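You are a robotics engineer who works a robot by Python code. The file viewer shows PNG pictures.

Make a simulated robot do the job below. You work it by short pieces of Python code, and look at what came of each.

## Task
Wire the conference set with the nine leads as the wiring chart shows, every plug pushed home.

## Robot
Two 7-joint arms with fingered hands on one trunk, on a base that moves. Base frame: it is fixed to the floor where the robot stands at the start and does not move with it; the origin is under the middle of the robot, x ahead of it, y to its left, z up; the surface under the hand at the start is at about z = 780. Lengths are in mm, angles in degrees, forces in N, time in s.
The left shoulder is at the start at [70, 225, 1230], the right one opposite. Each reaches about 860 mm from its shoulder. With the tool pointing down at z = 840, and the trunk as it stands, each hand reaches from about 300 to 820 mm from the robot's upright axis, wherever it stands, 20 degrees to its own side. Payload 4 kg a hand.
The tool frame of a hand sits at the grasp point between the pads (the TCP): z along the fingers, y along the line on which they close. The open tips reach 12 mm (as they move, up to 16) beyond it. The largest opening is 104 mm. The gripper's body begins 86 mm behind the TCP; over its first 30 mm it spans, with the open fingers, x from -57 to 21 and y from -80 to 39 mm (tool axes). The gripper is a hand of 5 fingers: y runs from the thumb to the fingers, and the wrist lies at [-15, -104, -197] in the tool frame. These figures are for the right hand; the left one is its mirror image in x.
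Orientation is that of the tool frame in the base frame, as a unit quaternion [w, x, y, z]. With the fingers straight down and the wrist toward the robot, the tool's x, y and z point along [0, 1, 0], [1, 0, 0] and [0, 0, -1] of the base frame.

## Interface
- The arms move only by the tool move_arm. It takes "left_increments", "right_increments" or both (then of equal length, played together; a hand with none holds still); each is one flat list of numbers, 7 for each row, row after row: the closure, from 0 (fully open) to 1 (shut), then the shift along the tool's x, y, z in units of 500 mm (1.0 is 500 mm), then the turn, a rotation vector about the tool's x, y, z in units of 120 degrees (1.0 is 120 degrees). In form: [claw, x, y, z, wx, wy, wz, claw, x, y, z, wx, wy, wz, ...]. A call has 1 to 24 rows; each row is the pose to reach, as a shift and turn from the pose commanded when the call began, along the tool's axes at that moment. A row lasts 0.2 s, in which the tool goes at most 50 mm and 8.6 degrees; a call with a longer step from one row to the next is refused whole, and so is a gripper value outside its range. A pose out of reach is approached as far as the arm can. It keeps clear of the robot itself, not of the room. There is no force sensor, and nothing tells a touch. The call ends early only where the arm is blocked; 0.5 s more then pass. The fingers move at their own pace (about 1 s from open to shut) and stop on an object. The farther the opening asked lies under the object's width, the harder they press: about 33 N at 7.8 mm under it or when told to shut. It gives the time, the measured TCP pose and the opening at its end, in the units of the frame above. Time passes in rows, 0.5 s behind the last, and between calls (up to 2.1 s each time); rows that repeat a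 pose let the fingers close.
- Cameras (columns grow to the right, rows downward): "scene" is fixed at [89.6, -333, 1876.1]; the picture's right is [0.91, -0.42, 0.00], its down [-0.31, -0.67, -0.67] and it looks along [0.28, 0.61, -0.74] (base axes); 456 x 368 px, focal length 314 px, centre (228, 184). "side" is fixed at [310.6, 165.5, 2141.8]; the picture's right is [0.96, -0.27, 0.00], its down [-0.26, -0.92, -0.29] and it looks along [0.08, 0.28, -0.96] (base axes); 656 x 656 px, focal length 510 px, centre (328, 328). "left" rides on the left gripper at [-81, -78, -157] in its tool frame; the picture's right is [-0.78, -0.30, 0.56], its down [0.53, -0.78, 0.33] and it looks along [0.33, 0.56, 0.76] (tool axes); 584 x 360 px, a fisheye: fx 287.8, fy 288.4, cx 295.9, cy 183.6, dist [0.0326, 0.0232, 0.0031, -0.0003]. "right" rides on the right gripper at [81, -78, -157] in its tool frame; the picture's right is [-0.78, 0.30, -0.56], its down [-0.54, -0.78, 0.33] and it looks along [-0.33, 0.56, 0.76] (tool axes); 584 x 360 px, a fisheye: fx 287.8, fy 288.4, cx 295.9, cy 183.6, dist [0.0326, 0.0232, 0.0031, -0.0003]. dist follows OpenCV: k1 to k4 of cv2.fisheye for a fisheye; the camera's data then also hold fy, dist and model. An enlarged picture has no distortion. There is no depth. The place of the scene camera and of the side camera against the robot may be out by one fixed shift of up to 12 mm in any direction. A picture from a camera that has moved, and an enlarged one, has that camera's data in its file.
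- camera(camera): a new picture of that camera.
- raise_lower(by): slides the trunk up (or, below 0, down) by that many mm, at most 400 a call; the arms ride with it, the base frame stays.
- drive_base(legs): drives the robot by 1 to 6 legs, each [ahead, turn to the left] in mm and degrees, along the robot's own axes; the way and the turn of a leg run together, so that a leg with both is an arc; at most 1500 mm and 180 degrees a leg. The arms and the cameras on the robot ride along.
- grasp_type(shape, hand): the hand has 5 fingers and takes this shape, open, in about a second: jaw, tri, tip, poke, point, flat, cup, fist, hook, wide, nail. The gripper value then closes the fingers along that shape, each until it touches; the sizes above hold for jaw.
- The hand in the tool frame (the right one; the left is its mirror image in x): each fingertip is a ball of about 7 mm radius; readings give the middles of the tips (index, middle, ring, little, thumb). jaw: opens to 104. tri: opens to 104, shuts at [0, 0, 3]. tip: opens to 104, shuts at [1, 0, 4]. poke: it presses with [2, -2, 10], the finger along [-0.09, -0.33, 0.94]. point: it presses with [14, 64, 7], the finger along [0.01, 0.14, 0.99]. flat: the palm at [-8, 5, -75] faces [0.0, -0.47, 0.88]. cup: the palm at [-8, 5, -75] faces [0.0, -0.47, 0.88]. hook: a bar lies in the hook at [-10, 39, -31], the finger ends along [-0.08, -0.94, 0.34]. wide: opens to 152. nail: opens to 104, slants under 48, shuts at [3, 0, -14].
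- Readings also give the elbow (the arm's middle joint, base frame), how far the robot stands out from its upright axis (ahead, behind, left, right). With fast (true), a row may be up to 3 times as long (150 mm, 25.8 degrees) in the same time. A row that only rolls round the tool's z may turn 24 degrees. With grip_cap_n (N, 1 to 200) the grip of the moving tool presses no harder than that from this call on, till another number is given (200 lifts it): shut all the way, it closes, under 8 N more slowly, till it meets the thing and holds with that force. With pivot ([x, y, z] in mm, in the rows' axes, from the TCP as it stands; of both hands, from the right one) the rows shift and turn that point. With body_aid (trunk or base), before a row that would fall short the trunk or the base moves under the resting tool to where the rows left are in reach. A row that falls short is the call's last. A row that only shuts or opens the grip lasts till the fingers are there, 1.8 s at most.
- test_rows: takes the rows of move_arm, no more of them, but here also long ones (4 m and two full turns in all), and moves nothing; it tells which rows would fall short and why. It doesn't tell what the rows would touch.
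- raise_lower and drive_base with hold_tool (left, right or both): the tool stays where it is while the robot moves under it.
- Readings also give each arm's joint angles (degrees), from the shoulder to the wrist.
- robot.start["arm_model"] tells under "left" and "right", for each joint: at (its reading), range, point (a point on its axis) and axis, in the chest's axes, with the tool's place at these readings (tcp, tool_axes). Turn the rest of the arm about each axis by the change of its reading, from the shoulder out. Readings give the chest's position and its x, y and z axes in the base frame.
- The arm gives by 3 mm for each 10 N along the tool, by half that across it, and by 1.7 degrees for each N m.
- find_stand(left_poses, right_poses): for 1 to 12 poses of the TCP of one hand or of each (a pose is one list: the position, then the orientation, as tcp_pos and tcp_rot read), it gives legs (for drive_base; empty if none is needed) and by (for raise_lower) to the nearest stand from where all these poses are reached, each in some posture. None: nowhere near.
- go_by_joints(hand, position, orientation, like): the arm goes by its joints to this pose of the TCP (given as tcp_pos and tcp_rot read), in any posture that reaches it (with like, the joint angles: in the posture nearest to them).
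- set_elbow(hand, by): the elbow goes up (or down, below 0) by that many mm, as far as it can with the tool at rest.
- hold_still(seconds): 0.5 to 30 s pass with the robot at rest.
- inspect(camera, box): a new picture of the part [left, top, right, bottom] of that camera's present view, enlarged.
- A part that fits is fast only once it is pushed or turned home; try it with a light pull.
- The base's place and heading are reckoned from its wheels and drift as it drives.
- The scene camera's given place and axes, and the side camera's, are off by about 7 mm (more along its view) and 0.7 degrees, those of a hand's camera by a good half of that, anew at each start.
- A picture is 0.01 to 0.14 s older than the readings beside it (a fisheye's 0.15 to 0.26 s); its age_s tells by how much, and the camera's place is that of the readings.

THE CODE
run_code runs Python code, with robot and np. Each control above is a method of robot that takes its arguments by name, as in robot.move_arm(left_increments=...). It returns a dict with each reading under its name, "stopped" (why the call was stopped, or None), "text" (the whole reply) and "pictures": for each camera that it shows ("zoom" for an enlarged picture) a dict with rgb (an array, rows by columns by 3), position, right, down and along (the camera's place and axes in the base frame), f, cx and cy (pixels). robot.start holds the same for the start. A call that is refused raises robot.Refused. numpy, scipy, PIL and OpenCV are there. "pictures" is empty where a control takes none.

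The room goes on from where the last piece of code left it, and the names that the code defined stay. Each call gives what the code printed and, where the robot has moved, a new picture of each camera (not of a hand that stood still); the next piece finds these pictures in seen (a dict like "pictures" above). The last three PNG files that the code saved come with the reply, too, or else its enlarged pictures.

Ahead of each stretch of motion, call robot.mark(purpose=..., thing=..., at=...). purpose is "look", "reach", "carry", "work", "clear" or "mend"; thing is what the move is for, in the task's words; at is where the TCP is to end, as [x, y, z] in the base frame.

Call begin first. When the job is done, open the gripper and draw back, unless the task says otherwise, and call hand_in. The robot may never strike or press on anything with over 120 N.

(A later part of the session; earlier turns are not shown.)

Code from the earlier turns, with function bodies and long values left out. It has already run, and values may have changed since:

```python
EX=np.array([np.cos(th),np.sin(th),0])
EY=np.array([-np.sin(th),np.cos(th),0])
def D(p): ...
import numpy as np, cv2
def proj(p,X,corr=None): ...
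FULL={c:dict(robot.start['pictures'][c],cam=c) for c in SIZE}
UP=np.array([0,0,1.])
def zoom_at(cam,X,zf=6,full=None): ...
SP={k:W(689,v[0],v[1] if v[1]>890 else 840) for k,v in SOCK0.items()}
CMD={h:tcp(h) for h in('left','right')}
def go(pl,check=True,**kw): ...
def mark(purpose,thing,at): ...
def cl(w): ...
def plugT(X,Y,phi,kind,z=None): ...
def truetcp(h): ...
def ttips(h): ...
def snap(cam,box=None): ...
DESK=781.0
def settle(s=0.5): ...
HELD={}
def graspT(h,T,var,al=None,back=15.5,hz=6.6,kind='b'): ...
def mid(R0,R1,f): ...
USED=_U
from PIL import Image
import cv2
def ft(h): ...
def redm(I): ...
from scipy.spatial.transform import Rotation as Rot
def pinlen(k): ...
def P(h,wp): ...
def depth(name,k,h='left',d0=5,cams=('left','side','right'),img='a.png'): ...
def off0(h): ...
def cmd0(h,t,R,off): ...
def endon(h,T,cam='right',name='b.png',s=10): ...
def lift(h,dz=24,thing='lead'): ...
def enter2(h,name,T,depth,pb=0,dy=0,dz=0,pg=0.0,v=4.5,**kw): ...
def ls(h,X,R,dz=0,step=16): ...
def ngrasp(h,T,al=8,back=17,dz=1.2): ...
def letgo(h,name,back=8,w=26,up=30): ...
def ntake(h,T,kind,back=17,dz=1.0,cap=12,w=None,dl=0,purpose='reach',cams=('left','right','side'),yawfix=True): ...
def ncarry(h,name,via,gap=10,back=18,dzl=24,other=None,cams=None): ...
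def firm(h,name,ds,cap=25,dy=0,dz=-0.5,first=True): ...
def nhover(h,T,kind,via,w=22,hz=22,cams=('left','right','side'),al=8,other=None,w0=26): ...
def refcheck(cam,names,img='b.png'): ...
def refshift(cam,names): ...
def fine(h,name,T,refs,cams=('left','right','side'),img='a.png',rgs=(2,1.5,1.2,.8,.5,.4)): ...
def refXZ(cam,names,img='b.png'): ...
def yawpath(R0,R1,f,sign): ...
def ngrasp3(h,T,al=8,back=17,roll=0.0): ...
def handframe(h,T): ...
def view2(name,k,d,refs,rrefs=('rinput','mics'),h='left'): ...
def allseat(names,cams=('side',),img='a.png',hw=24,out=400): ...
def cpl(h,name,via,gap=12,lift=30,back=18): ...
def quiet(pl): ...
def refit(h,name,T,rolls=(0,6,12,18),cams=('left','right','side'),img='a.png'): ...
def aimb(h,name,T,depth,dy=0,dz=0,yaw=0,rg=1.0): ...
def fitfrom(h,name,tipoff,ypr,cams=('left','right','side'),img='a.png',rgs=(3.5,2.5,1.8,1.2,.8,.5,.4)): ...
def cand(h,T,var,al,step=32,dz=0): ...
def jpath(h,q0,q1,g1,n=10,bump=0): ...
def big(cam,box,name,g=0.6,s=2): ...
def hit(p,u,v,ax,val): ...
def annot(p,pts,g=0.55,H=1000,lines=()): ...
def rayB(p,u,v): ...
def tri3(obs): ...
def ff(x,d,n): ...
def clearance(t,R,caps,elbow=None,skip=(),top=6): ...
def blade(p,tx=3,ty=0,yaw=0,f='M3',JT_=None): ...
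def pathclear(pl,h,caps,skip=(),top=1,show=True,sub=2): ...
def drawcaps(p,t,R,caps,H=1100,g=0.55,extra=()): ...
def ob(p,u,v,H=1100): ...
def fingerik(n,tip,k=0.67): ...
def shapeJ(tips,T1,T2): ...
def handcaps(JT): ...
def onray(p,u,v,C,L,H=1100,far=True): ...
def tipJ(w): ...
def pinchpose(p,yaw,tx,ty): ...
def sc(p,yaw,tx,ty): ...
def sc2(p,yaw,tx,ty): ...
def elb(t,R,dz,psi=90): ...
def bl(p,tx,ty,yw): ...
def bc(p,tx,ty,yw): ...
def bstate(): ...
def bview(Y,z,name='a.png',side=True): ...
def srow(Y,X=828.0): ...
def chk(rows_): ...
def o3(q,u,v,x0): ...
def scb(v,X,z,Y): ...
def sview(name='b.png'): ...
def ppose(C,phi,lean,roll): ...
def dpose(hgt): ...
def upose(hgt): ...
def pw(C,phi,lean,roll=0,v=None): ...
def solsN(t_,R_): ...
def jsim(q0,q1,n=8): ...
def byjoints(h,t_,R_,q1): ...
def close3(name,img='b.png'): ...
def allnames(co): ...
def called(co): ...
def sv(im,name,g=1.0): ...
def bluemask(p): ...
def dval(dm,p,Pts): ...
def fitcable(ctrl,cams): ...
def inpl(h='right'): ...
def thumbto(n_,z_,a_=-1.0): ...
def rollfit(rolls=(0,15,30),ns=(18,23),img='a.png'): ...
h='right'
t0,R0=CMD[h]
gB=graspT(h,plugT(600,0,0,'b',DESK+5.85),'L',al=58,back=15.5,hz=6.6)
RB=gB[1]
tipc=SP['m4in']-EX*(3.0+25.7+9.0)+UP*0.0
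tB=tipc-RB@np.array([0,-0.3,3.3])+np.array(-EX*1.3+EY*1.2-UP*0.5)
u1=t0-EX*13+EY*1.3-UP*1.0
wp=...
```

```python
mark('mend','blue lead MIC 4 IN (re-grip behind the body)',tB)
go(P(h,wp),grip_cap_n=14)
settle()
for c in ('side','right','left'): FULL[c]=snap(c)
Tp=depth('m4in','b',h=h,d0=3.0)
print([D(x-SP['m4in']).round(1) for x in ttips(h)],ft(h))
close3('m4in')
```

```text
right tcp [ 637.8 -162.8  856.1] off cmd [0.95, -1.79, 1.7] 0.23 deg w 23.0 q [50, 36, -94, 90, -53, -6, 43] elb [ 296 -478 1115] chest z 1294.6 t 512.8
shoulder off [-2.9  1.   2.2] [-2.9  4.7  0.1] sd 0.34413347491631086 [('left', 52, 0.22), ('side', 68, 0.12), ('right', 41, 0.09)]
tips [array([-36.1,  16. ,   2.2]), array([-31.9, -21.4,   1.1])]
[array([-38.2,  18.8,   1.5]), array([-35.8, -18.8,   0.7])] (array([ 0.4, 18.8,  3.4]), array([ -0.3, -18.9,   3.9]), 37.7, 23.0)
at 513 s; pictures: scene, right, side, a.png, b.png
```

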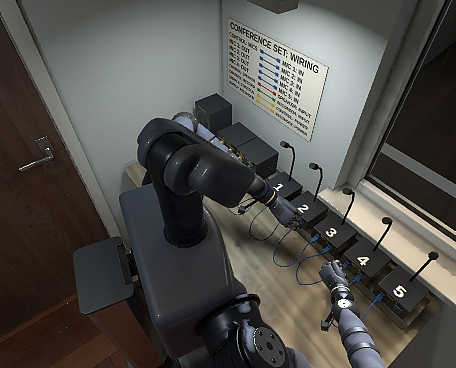

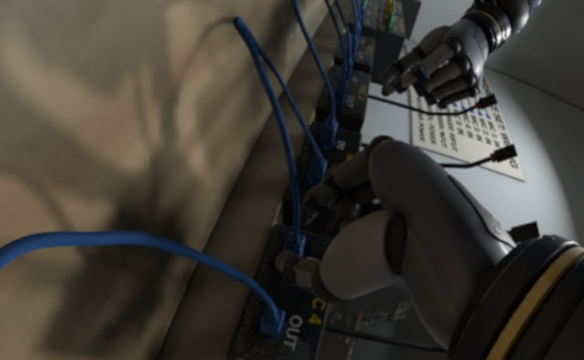

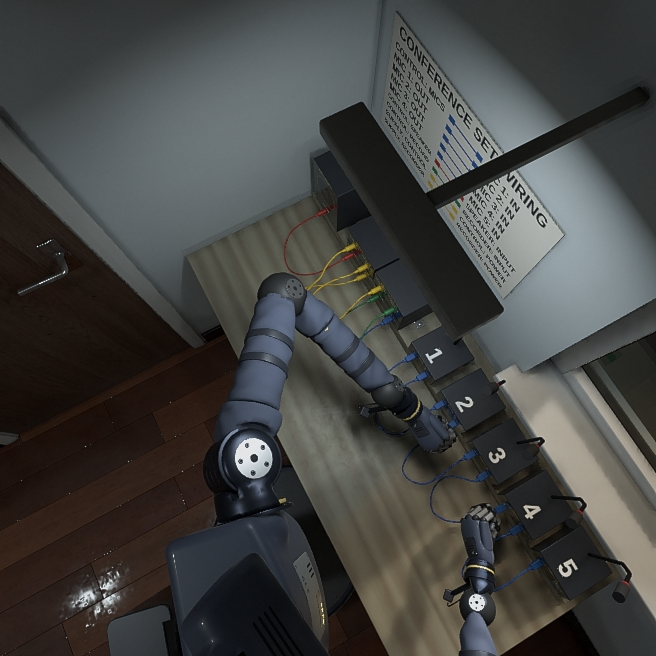

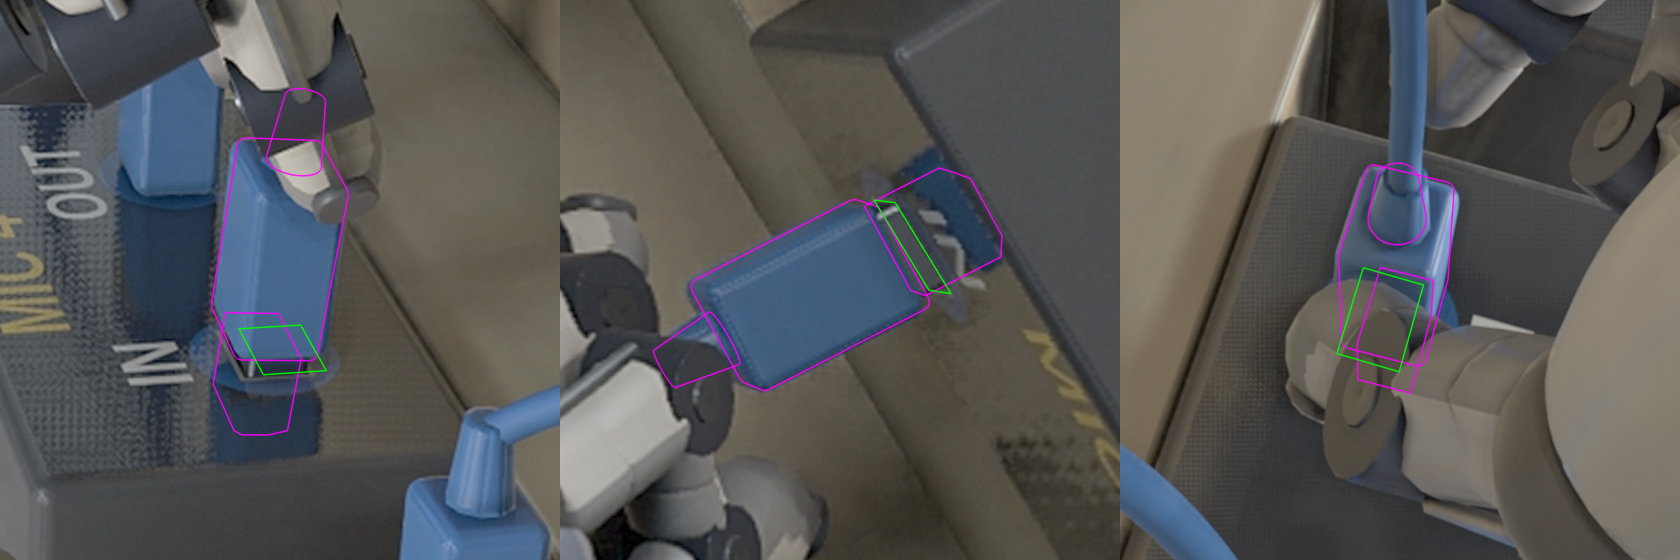

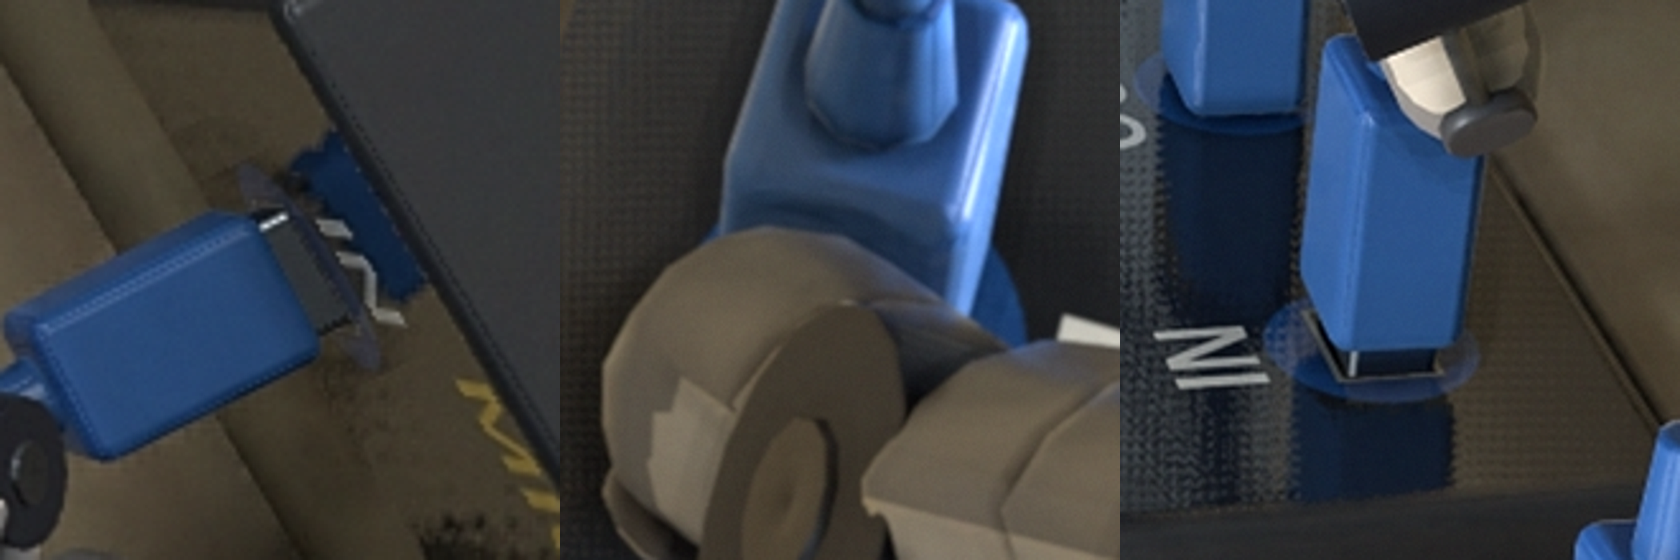

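```python
t0,R0=CMD[h]
t1=t0+EX*0.8+EY*0.7-UP*1.2
mark('mend','blue lead MIC 4 IN (re-grip behind the body)',t1)
go(P(h,[(t1,R0,cl(12)),(t1,R0,cl(2.5))]),grip_cap_n=14)
Tp=depth('m4in','b',h=h,d0=3.0)
print([D(x-SP['m4in']).round(1) for x in ttips(h)],ft(h))
ims=[]
for cam in ('side','right','left'):
    X=SP['m4in']-EX*28;p=zoom_at(cam,X);u_,v_=proj(p,X);r_=110 if cam=='side' else 170 if cam=='right' else 110
    ims.append(np.asarray(Image.fromarray(p['rgb']).crop((int(u_-r_),int(v_-r_),int(u_+r_),int(v_+r_))).resize((560,560),Image.BICUBIC)))
sv(np.hstack(ims),'b.png',0.65)
```

```text
right tcp [ 639.6 -161.6  854.3] off cmd [1.94, -1.36, 1.1] 0.28 deg w 5.6 q [50, 35, -94, 89, -53, -6, 43] elb [ 295 -476 1110] chest z 1294.5 t 514.7
shoulder off [-3.   0.3  1.8] [-1.6 -0.2 -1. ] sd 0.5108911170315634 [('left', 64, 0.07), ('side', 58, 0.09)]
tips [array([-33.9,   5.3,  -5.2]), array([-33.2,  -9.8,  -2.3])]
[array([-36.8,   6.5,  -3.3]), array([-36.4,  -8.7,  -0.2])] (array([3.3, 5.3, 4.4]), array([ 0.4, -9.7,  2.2]), 15.4, 5.6)
at 515 s; pictures: scene, right, side, a.png, b.png
```

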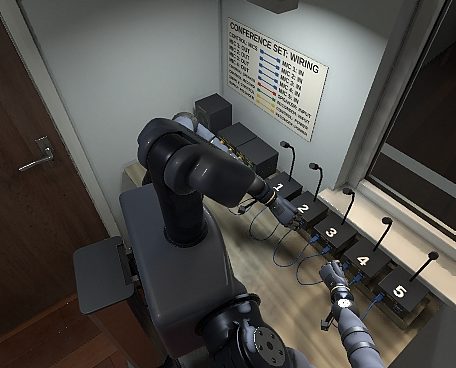

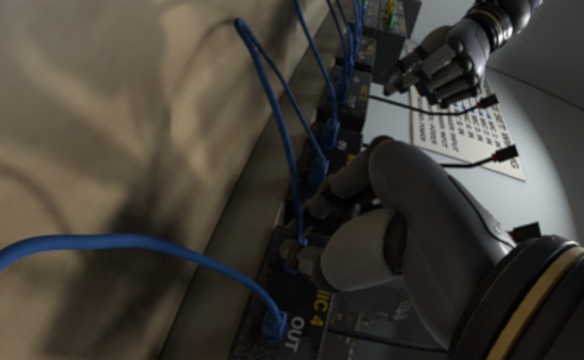

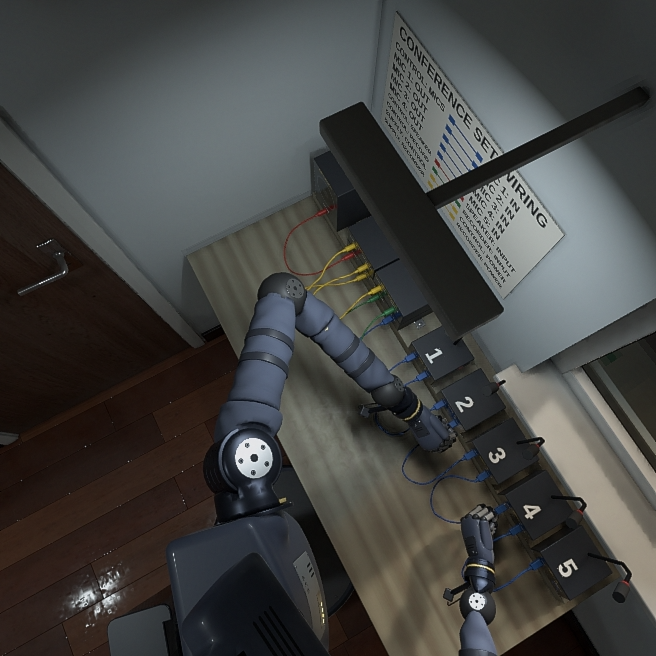

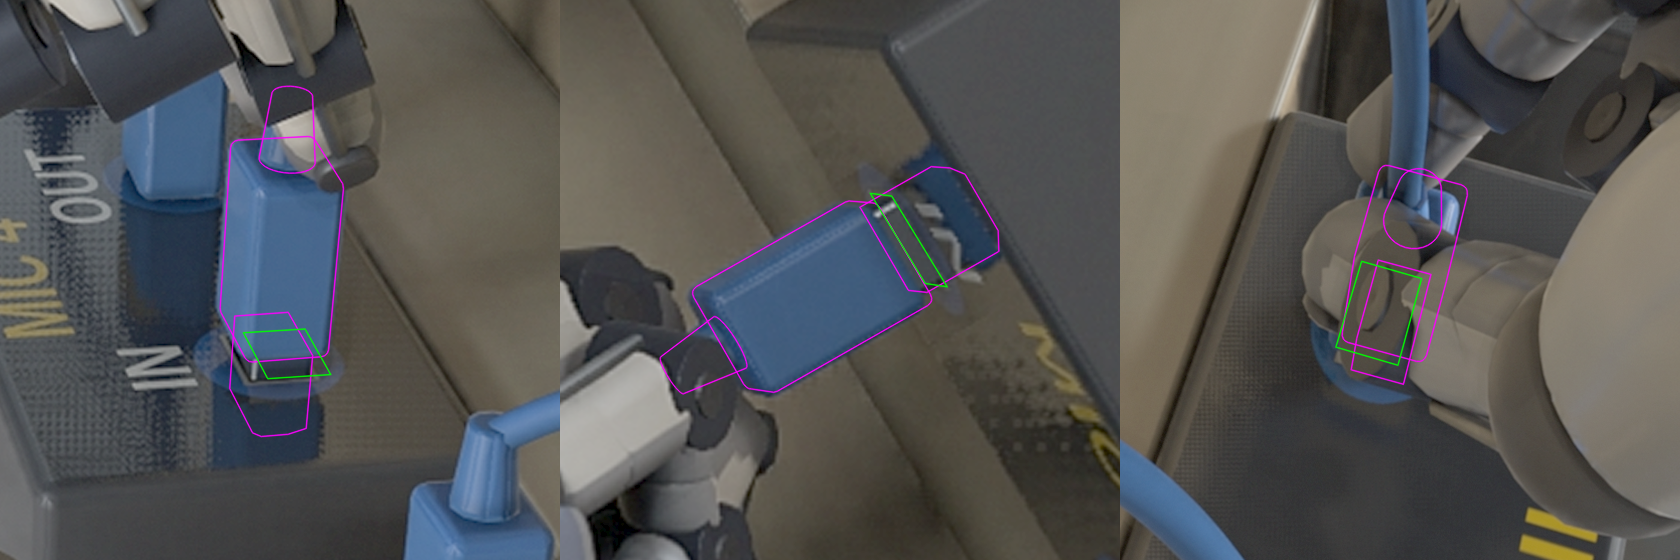

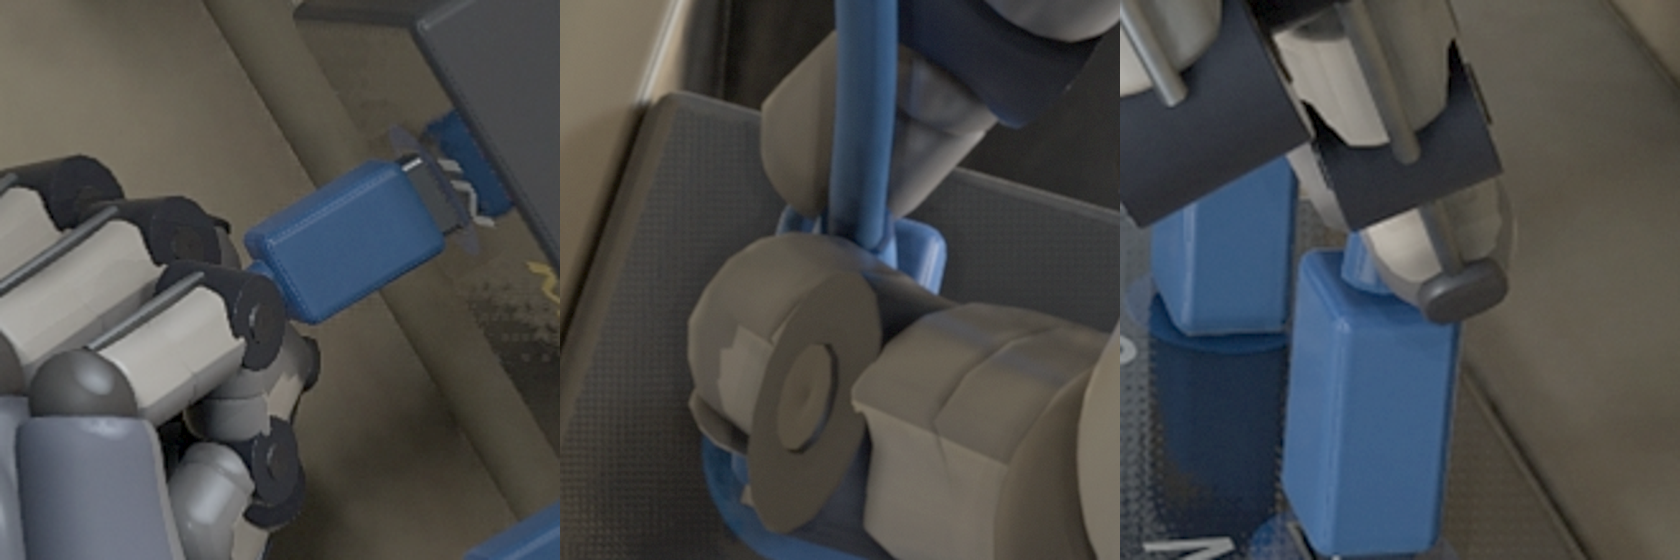

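```python
t0,R0=CMD[h];o_=UP*1.4+EY*0.0
mark('work','blue lead MIC 4 IN',t0+EX*18)
go(P(h,[(t0+EX*d+o_,R0,cl(2.5)) for d in (3,7,11,15,18)]),grip_cap_n=18)
def look3(name='m4in',X0=20,img='b.png'):
    ims=[]
    for cam in ('side','right','left'):
        X=SP[name]-EX*X0;p=zoom_at(cam,X);u_,v_=proj(p,X);r_=110 if cam=='side' else 170 if cam=='right' else 120
        ims.append(np.asarray(Image.fromarray(p['rgb']).crop((int(u_-r_),int(v_-r_),int(u_+r_),int(v_+r_))).resize((560,560),Image.BICUBIC)))
    sv(np.hstack(ims),img,0.65)
Tp=depth('m4in','b',h=h,d0=1.5)
print([D(x-SP['m4in']).round(1) for x in ttips(h)],ft(h));look3()
```

```text
right tcp [ 644.7 -160.   854.6] off cmd [-10.98, 0.26, -0.0] 0.55 deg w 0.8 q [50, 34, -93, 87, -53, -4, 43] elb [ 300 -473 1109] chest z 1293.4 t 516.2
shoulder off [4.6 0.1 0.7] [-1.1 -1.3 -0.5] sd 0.6239926372469554 [('left', 39, 0.09), ('side', 37, 0.16)]
tips [array([-35.8,   6.5,  -3.4]), array([-35.7,  -8.7,  -4. ])]
[array([-31.1,   7.3,  -1.9]), array([-31.3,  -7.9,  -2.4])] (array([2. , 4.5, 4.3]), array([  2.5, -10.7,   3.5]), 15.2, 0.8)
at 516 s; pictures: scene, right, side, a.png, b.png
```

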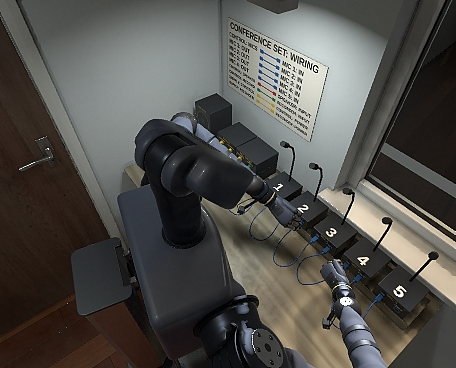

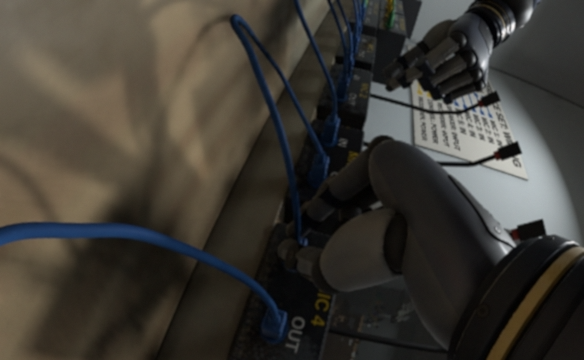

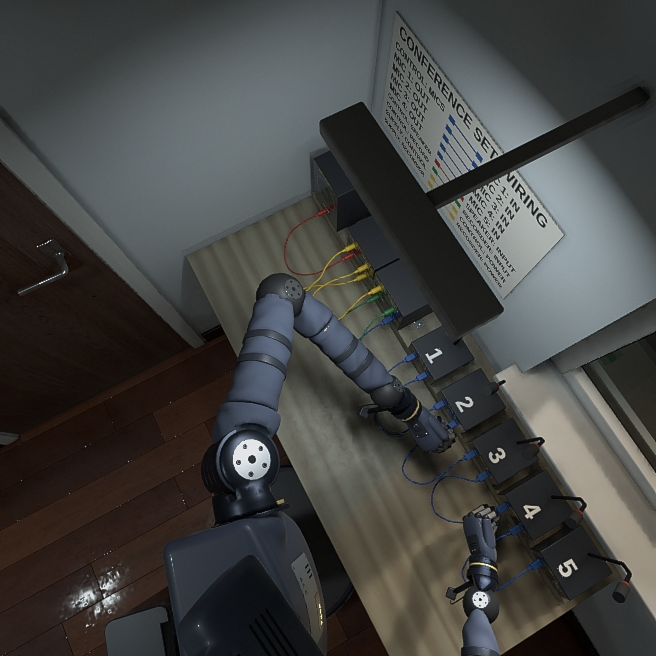

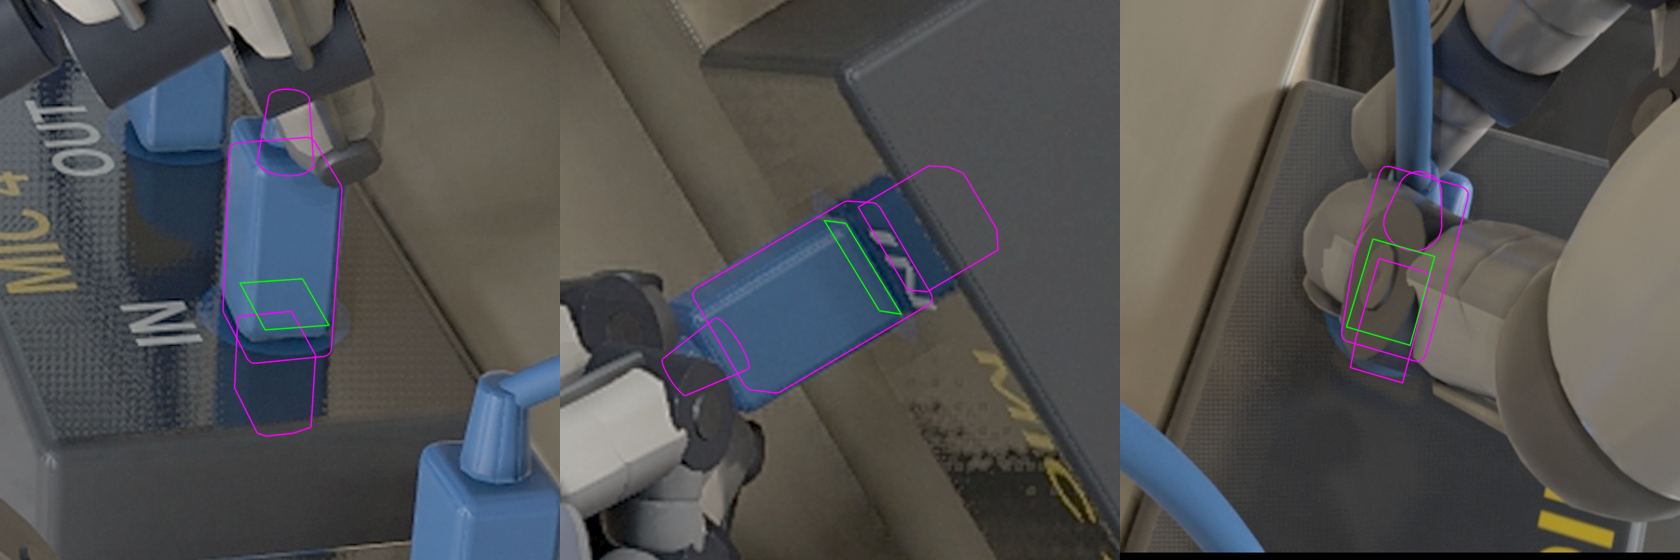

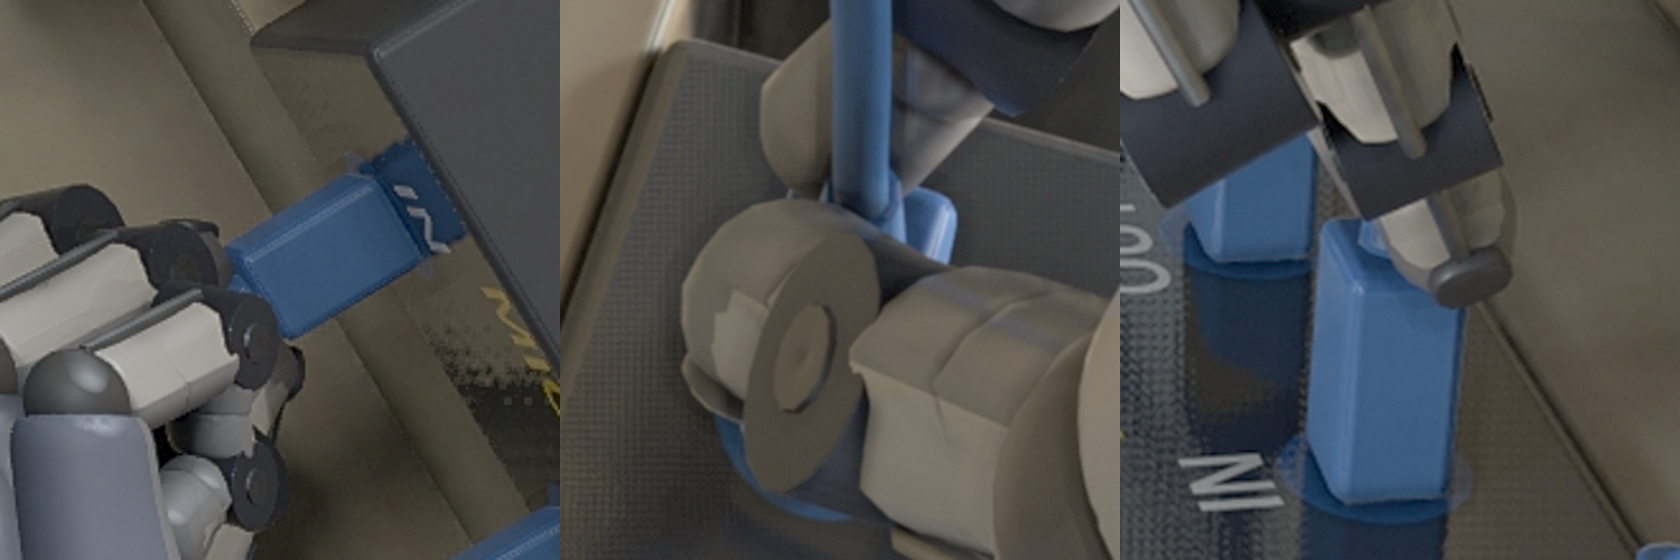

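```python
t0,R0=CMD[h];USED.add('m4in');HELD.pop(h,None)
wp=[(t0-EX*8,R0,cl(2.5)),(t0-EX*13,R0,cl(28)),(t0-EX*15,R0,cl(30)),(t0-EX*20+UP*12,R0,cl(30)),(t0-EX*32+UP*32,R0,cl(30)),(t0-EX*44+UP*48,R0,cl(30))]
mark('clear','blue lead MIC 4 IN',wp[-1][0])
go(P(h,wp),grip_cap_n=200)
for c in ('side','right','left'): FULL[c]=snap(c)
allseat(['m2in','m2out','m3in','m3out','m4in','m4out','m5in'],cams=('side',),img='a.png')
allseat(['m3in','m3out','m4in','m4out'],cams=('left','side'),img='b.png')
allseat(['m3in','m3out','m4in','m4out'],cams=('right','side'),img='c.png')
```

```text
right tcp [ 611.1 -163.9  904. ] off cmd [-0.56, -3.63, 1.4] 0.20 deg w 31.5 q [64, 40, -110, 102, -44, -16, 43] elb [ 312 -503 1173] chest z 1295.6 t 517.9
m2in [0.5 0.1 0. ] [ 0.1 -0.1 -2.6] [('side', 79, 0.04)]
m2out [-0.  0. -0.] [ 1.5 -0.   0.1] [('side', 24, 0.04)]
m3in [0.4 0.  0. ] [-0.5 -0.2  3.2] [('side', 81, 0.03)]
m3out [-0.  -0.1  0. ] [ 2.5 -0.6  2.2] [('side', 83, 0.02)]
m4in [0.5 0.1 0. ] [-0.1 -0.1  4. ] [('side', 83, 0.09)]
m4out [ 0.1  0.3 -0. ] [-2.3  0.3  3.3] [('side', 83, 0.09)]
m5in [ 0.3  0.2 -0. ] [-0.2 -0.3  2.1] [('side', 84, 0.07)]
m3in [ 0.4 -0.1  0.2] [-0.8 -1.1 -0.7] [('left', 64, 0.13), ('side', 80, 0.11)]
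m3out [ 0.1 -0.2  0.2] [ 2.2 -1.  -2. ] [('left', 69, 0.12), ('side', 82, 0.11)]
m4in [0.6 0.1 0.2] [-0.3 -1.3  1.7] [('left', 70, 0.07), ('side', 79, 0.1)]
m4out [0.2 0.3 0.3] [-2.7 -0.8 -1. ] [('left', 74, 0.06), ('side', 81, 0.13)]
m3in [ 0.3 -0.   0.1] [-0.8 -2.5  1.2] [('right', 50, 0.12), ('side', 81, 0.03)]
m3out [-0.1 -0.1  0.1] [ 2.3 -2.7  4.4] [('right', 48, 0.14), ('side', 83, 0.05)]
m4in [ 0.4 -0.  -0. ] [-0.6 -3.7  4. ] [('right', 43, 0.1), ('side', 82, 0.09)]
m4out [0.1 0.2 0.1] [-2.3 -1.5  2.2] [('right', 46, 0.1), ('side', 82, 0.1)]
at 518 s; pictures: scene, right, side, a.png, b.png, c.png
```

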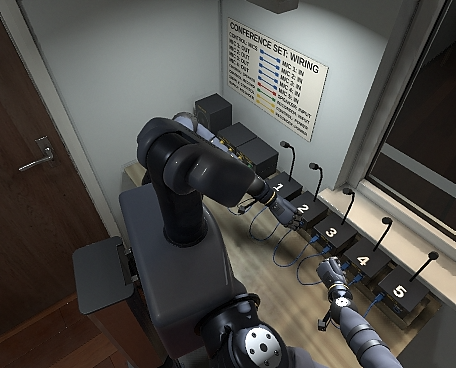

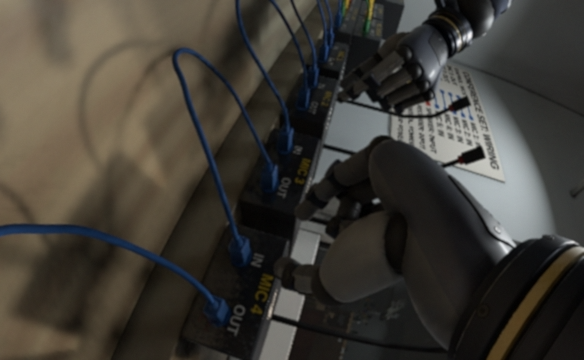

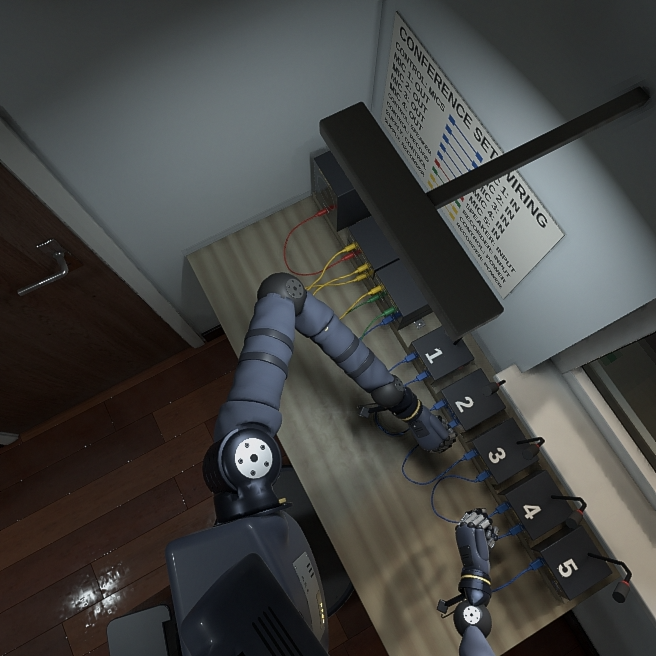

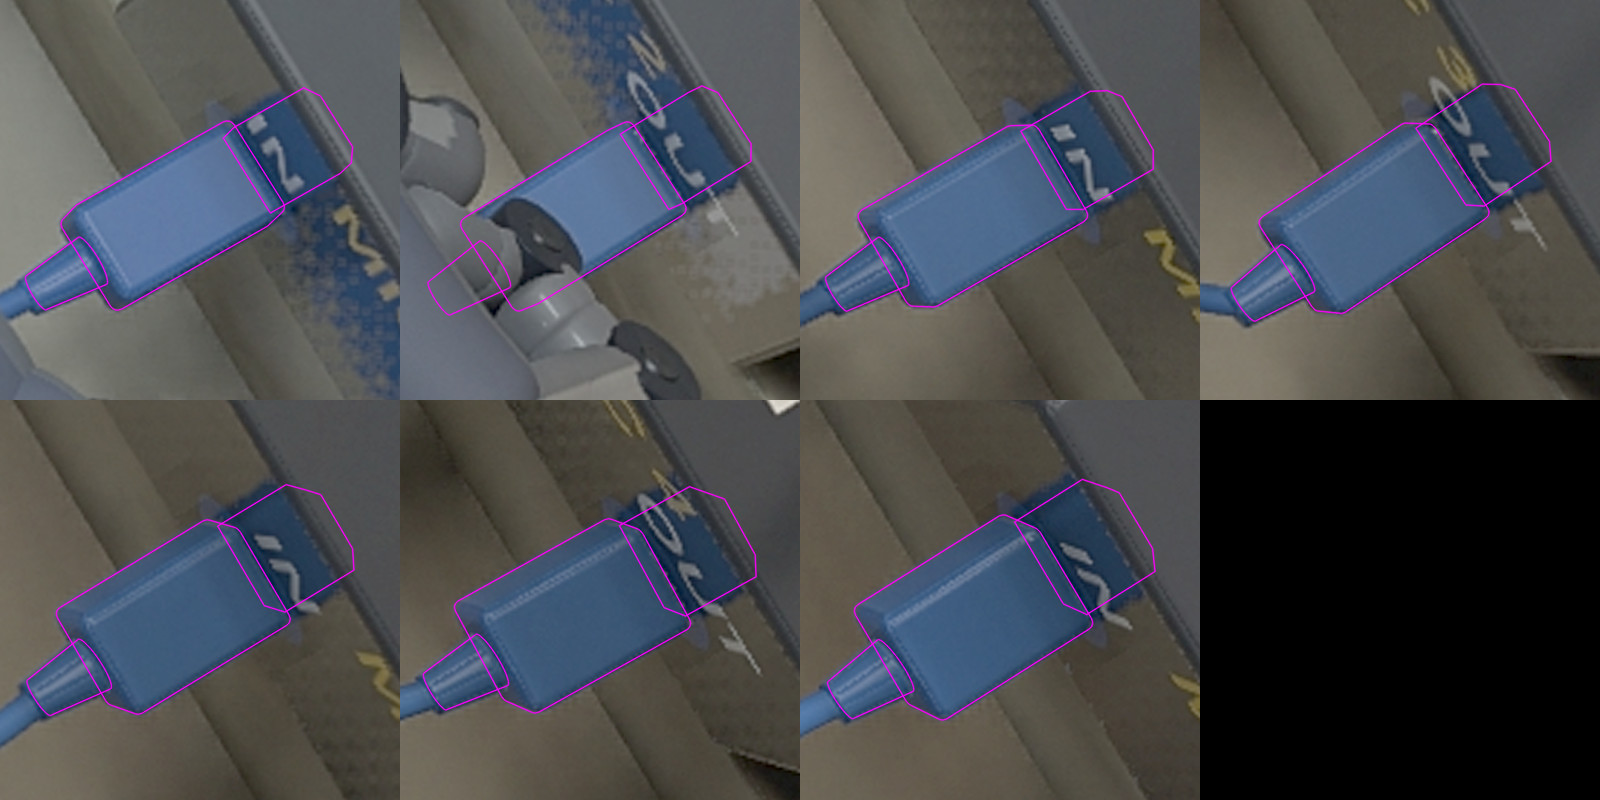

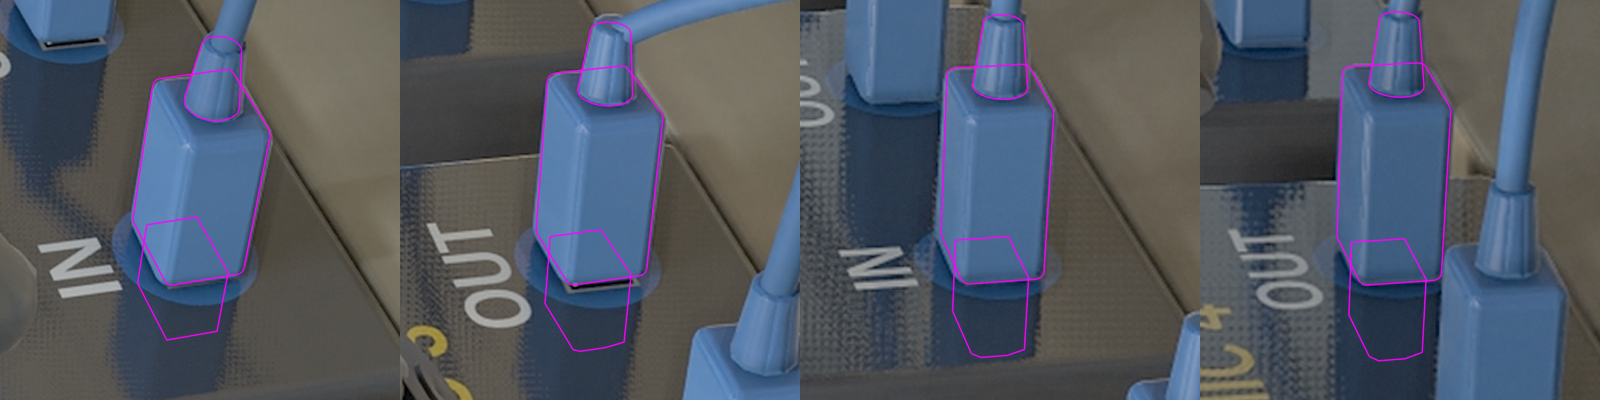

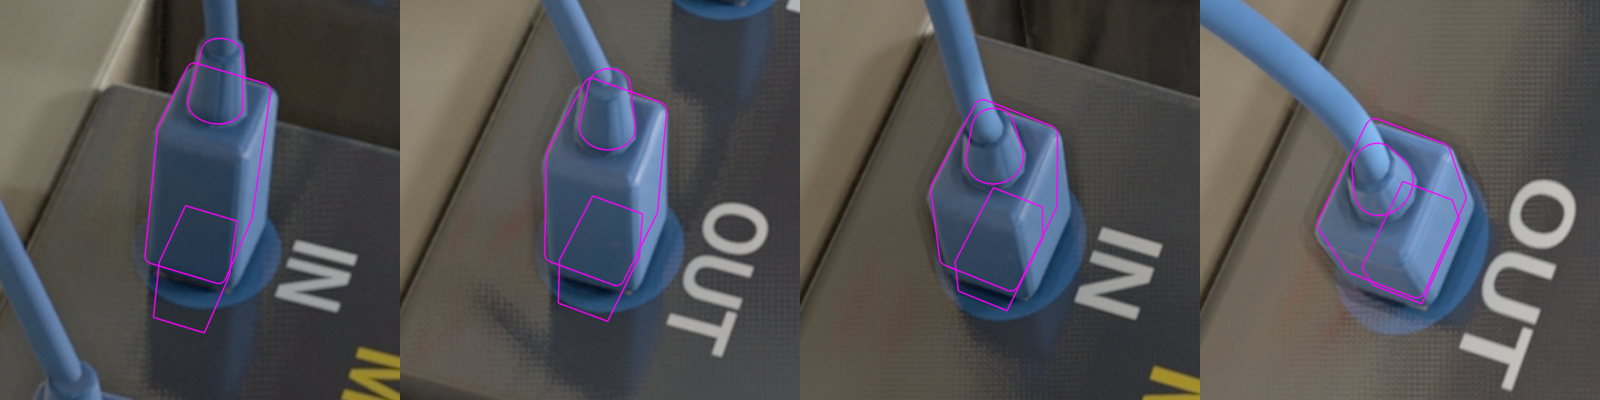

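```python
allseat(['spk','cspk','cpower','sctl','rpower','srec','record','rinput','mics','m1in','m1out'],cams=('side',),img='a.png')
FULL['scene']=snap('scene')
p1=snap('scene',[215,10,340,135]);p2=snap('scene',[185,95,295,200])
sv(np.hstack([cv2.resize(p1['rgb'],(760,760)),cv2.resize(p2['rgb'],(796,760))]),'b.png',0.75)
p3=snap('side',[270,190,450,370]);sv(cv2.resize(p3['rgb'],(1000,1000),interpolation=cv2.INTER_CUBIC),'c.png',0.7)
```

```text
spk [0.1 0.  0. ] [ 0.2  0.2 -0. ] [('side', 77, 0.09)]
cspk [0.2 0.1 0. ] [-0.4 -0.1 -0. ] [('side', 77, 0.07)]
cpower [0. 0. 0.] [-1.3 -0.4 -0. ] [('side', 76, 0.07)]
sctl [0.  0.2 0. ] [-0.8 -0.2 -0. ] [('side', 76, 0.06)]
rpower [-0.1  0.2  0. ] [-1.1 -0.2 -0. ] [('side', 77, 0.13)]
srec [-0.2 -0.   0. ] [ 1.6  0.7 -0. ] [('side', 77, 0.15)]
record [ 0.3 -0.  -0. ] [ 0.2  0.1 -0. ] [('side', 76, 0.06)]
rinput [0.1 0.2 0. ] [-0.1  0.2  0. ] [('side', 76, 0.12)]
mics [ 0.1 -0.1 -0. ] [ 1.9  0.5 -2.7] [('side', 81, 0.06)]
m1in [0.3 0.6 0. ] [-0.   0.1  1.4] [('side', 79, 0.06)]
m1out [0.5 0.1 0. ] [ 0.5 -0.   0.5] [('side', 79, 0.03)]
at 518 s; pictures: a.png, b.png, c.png
```

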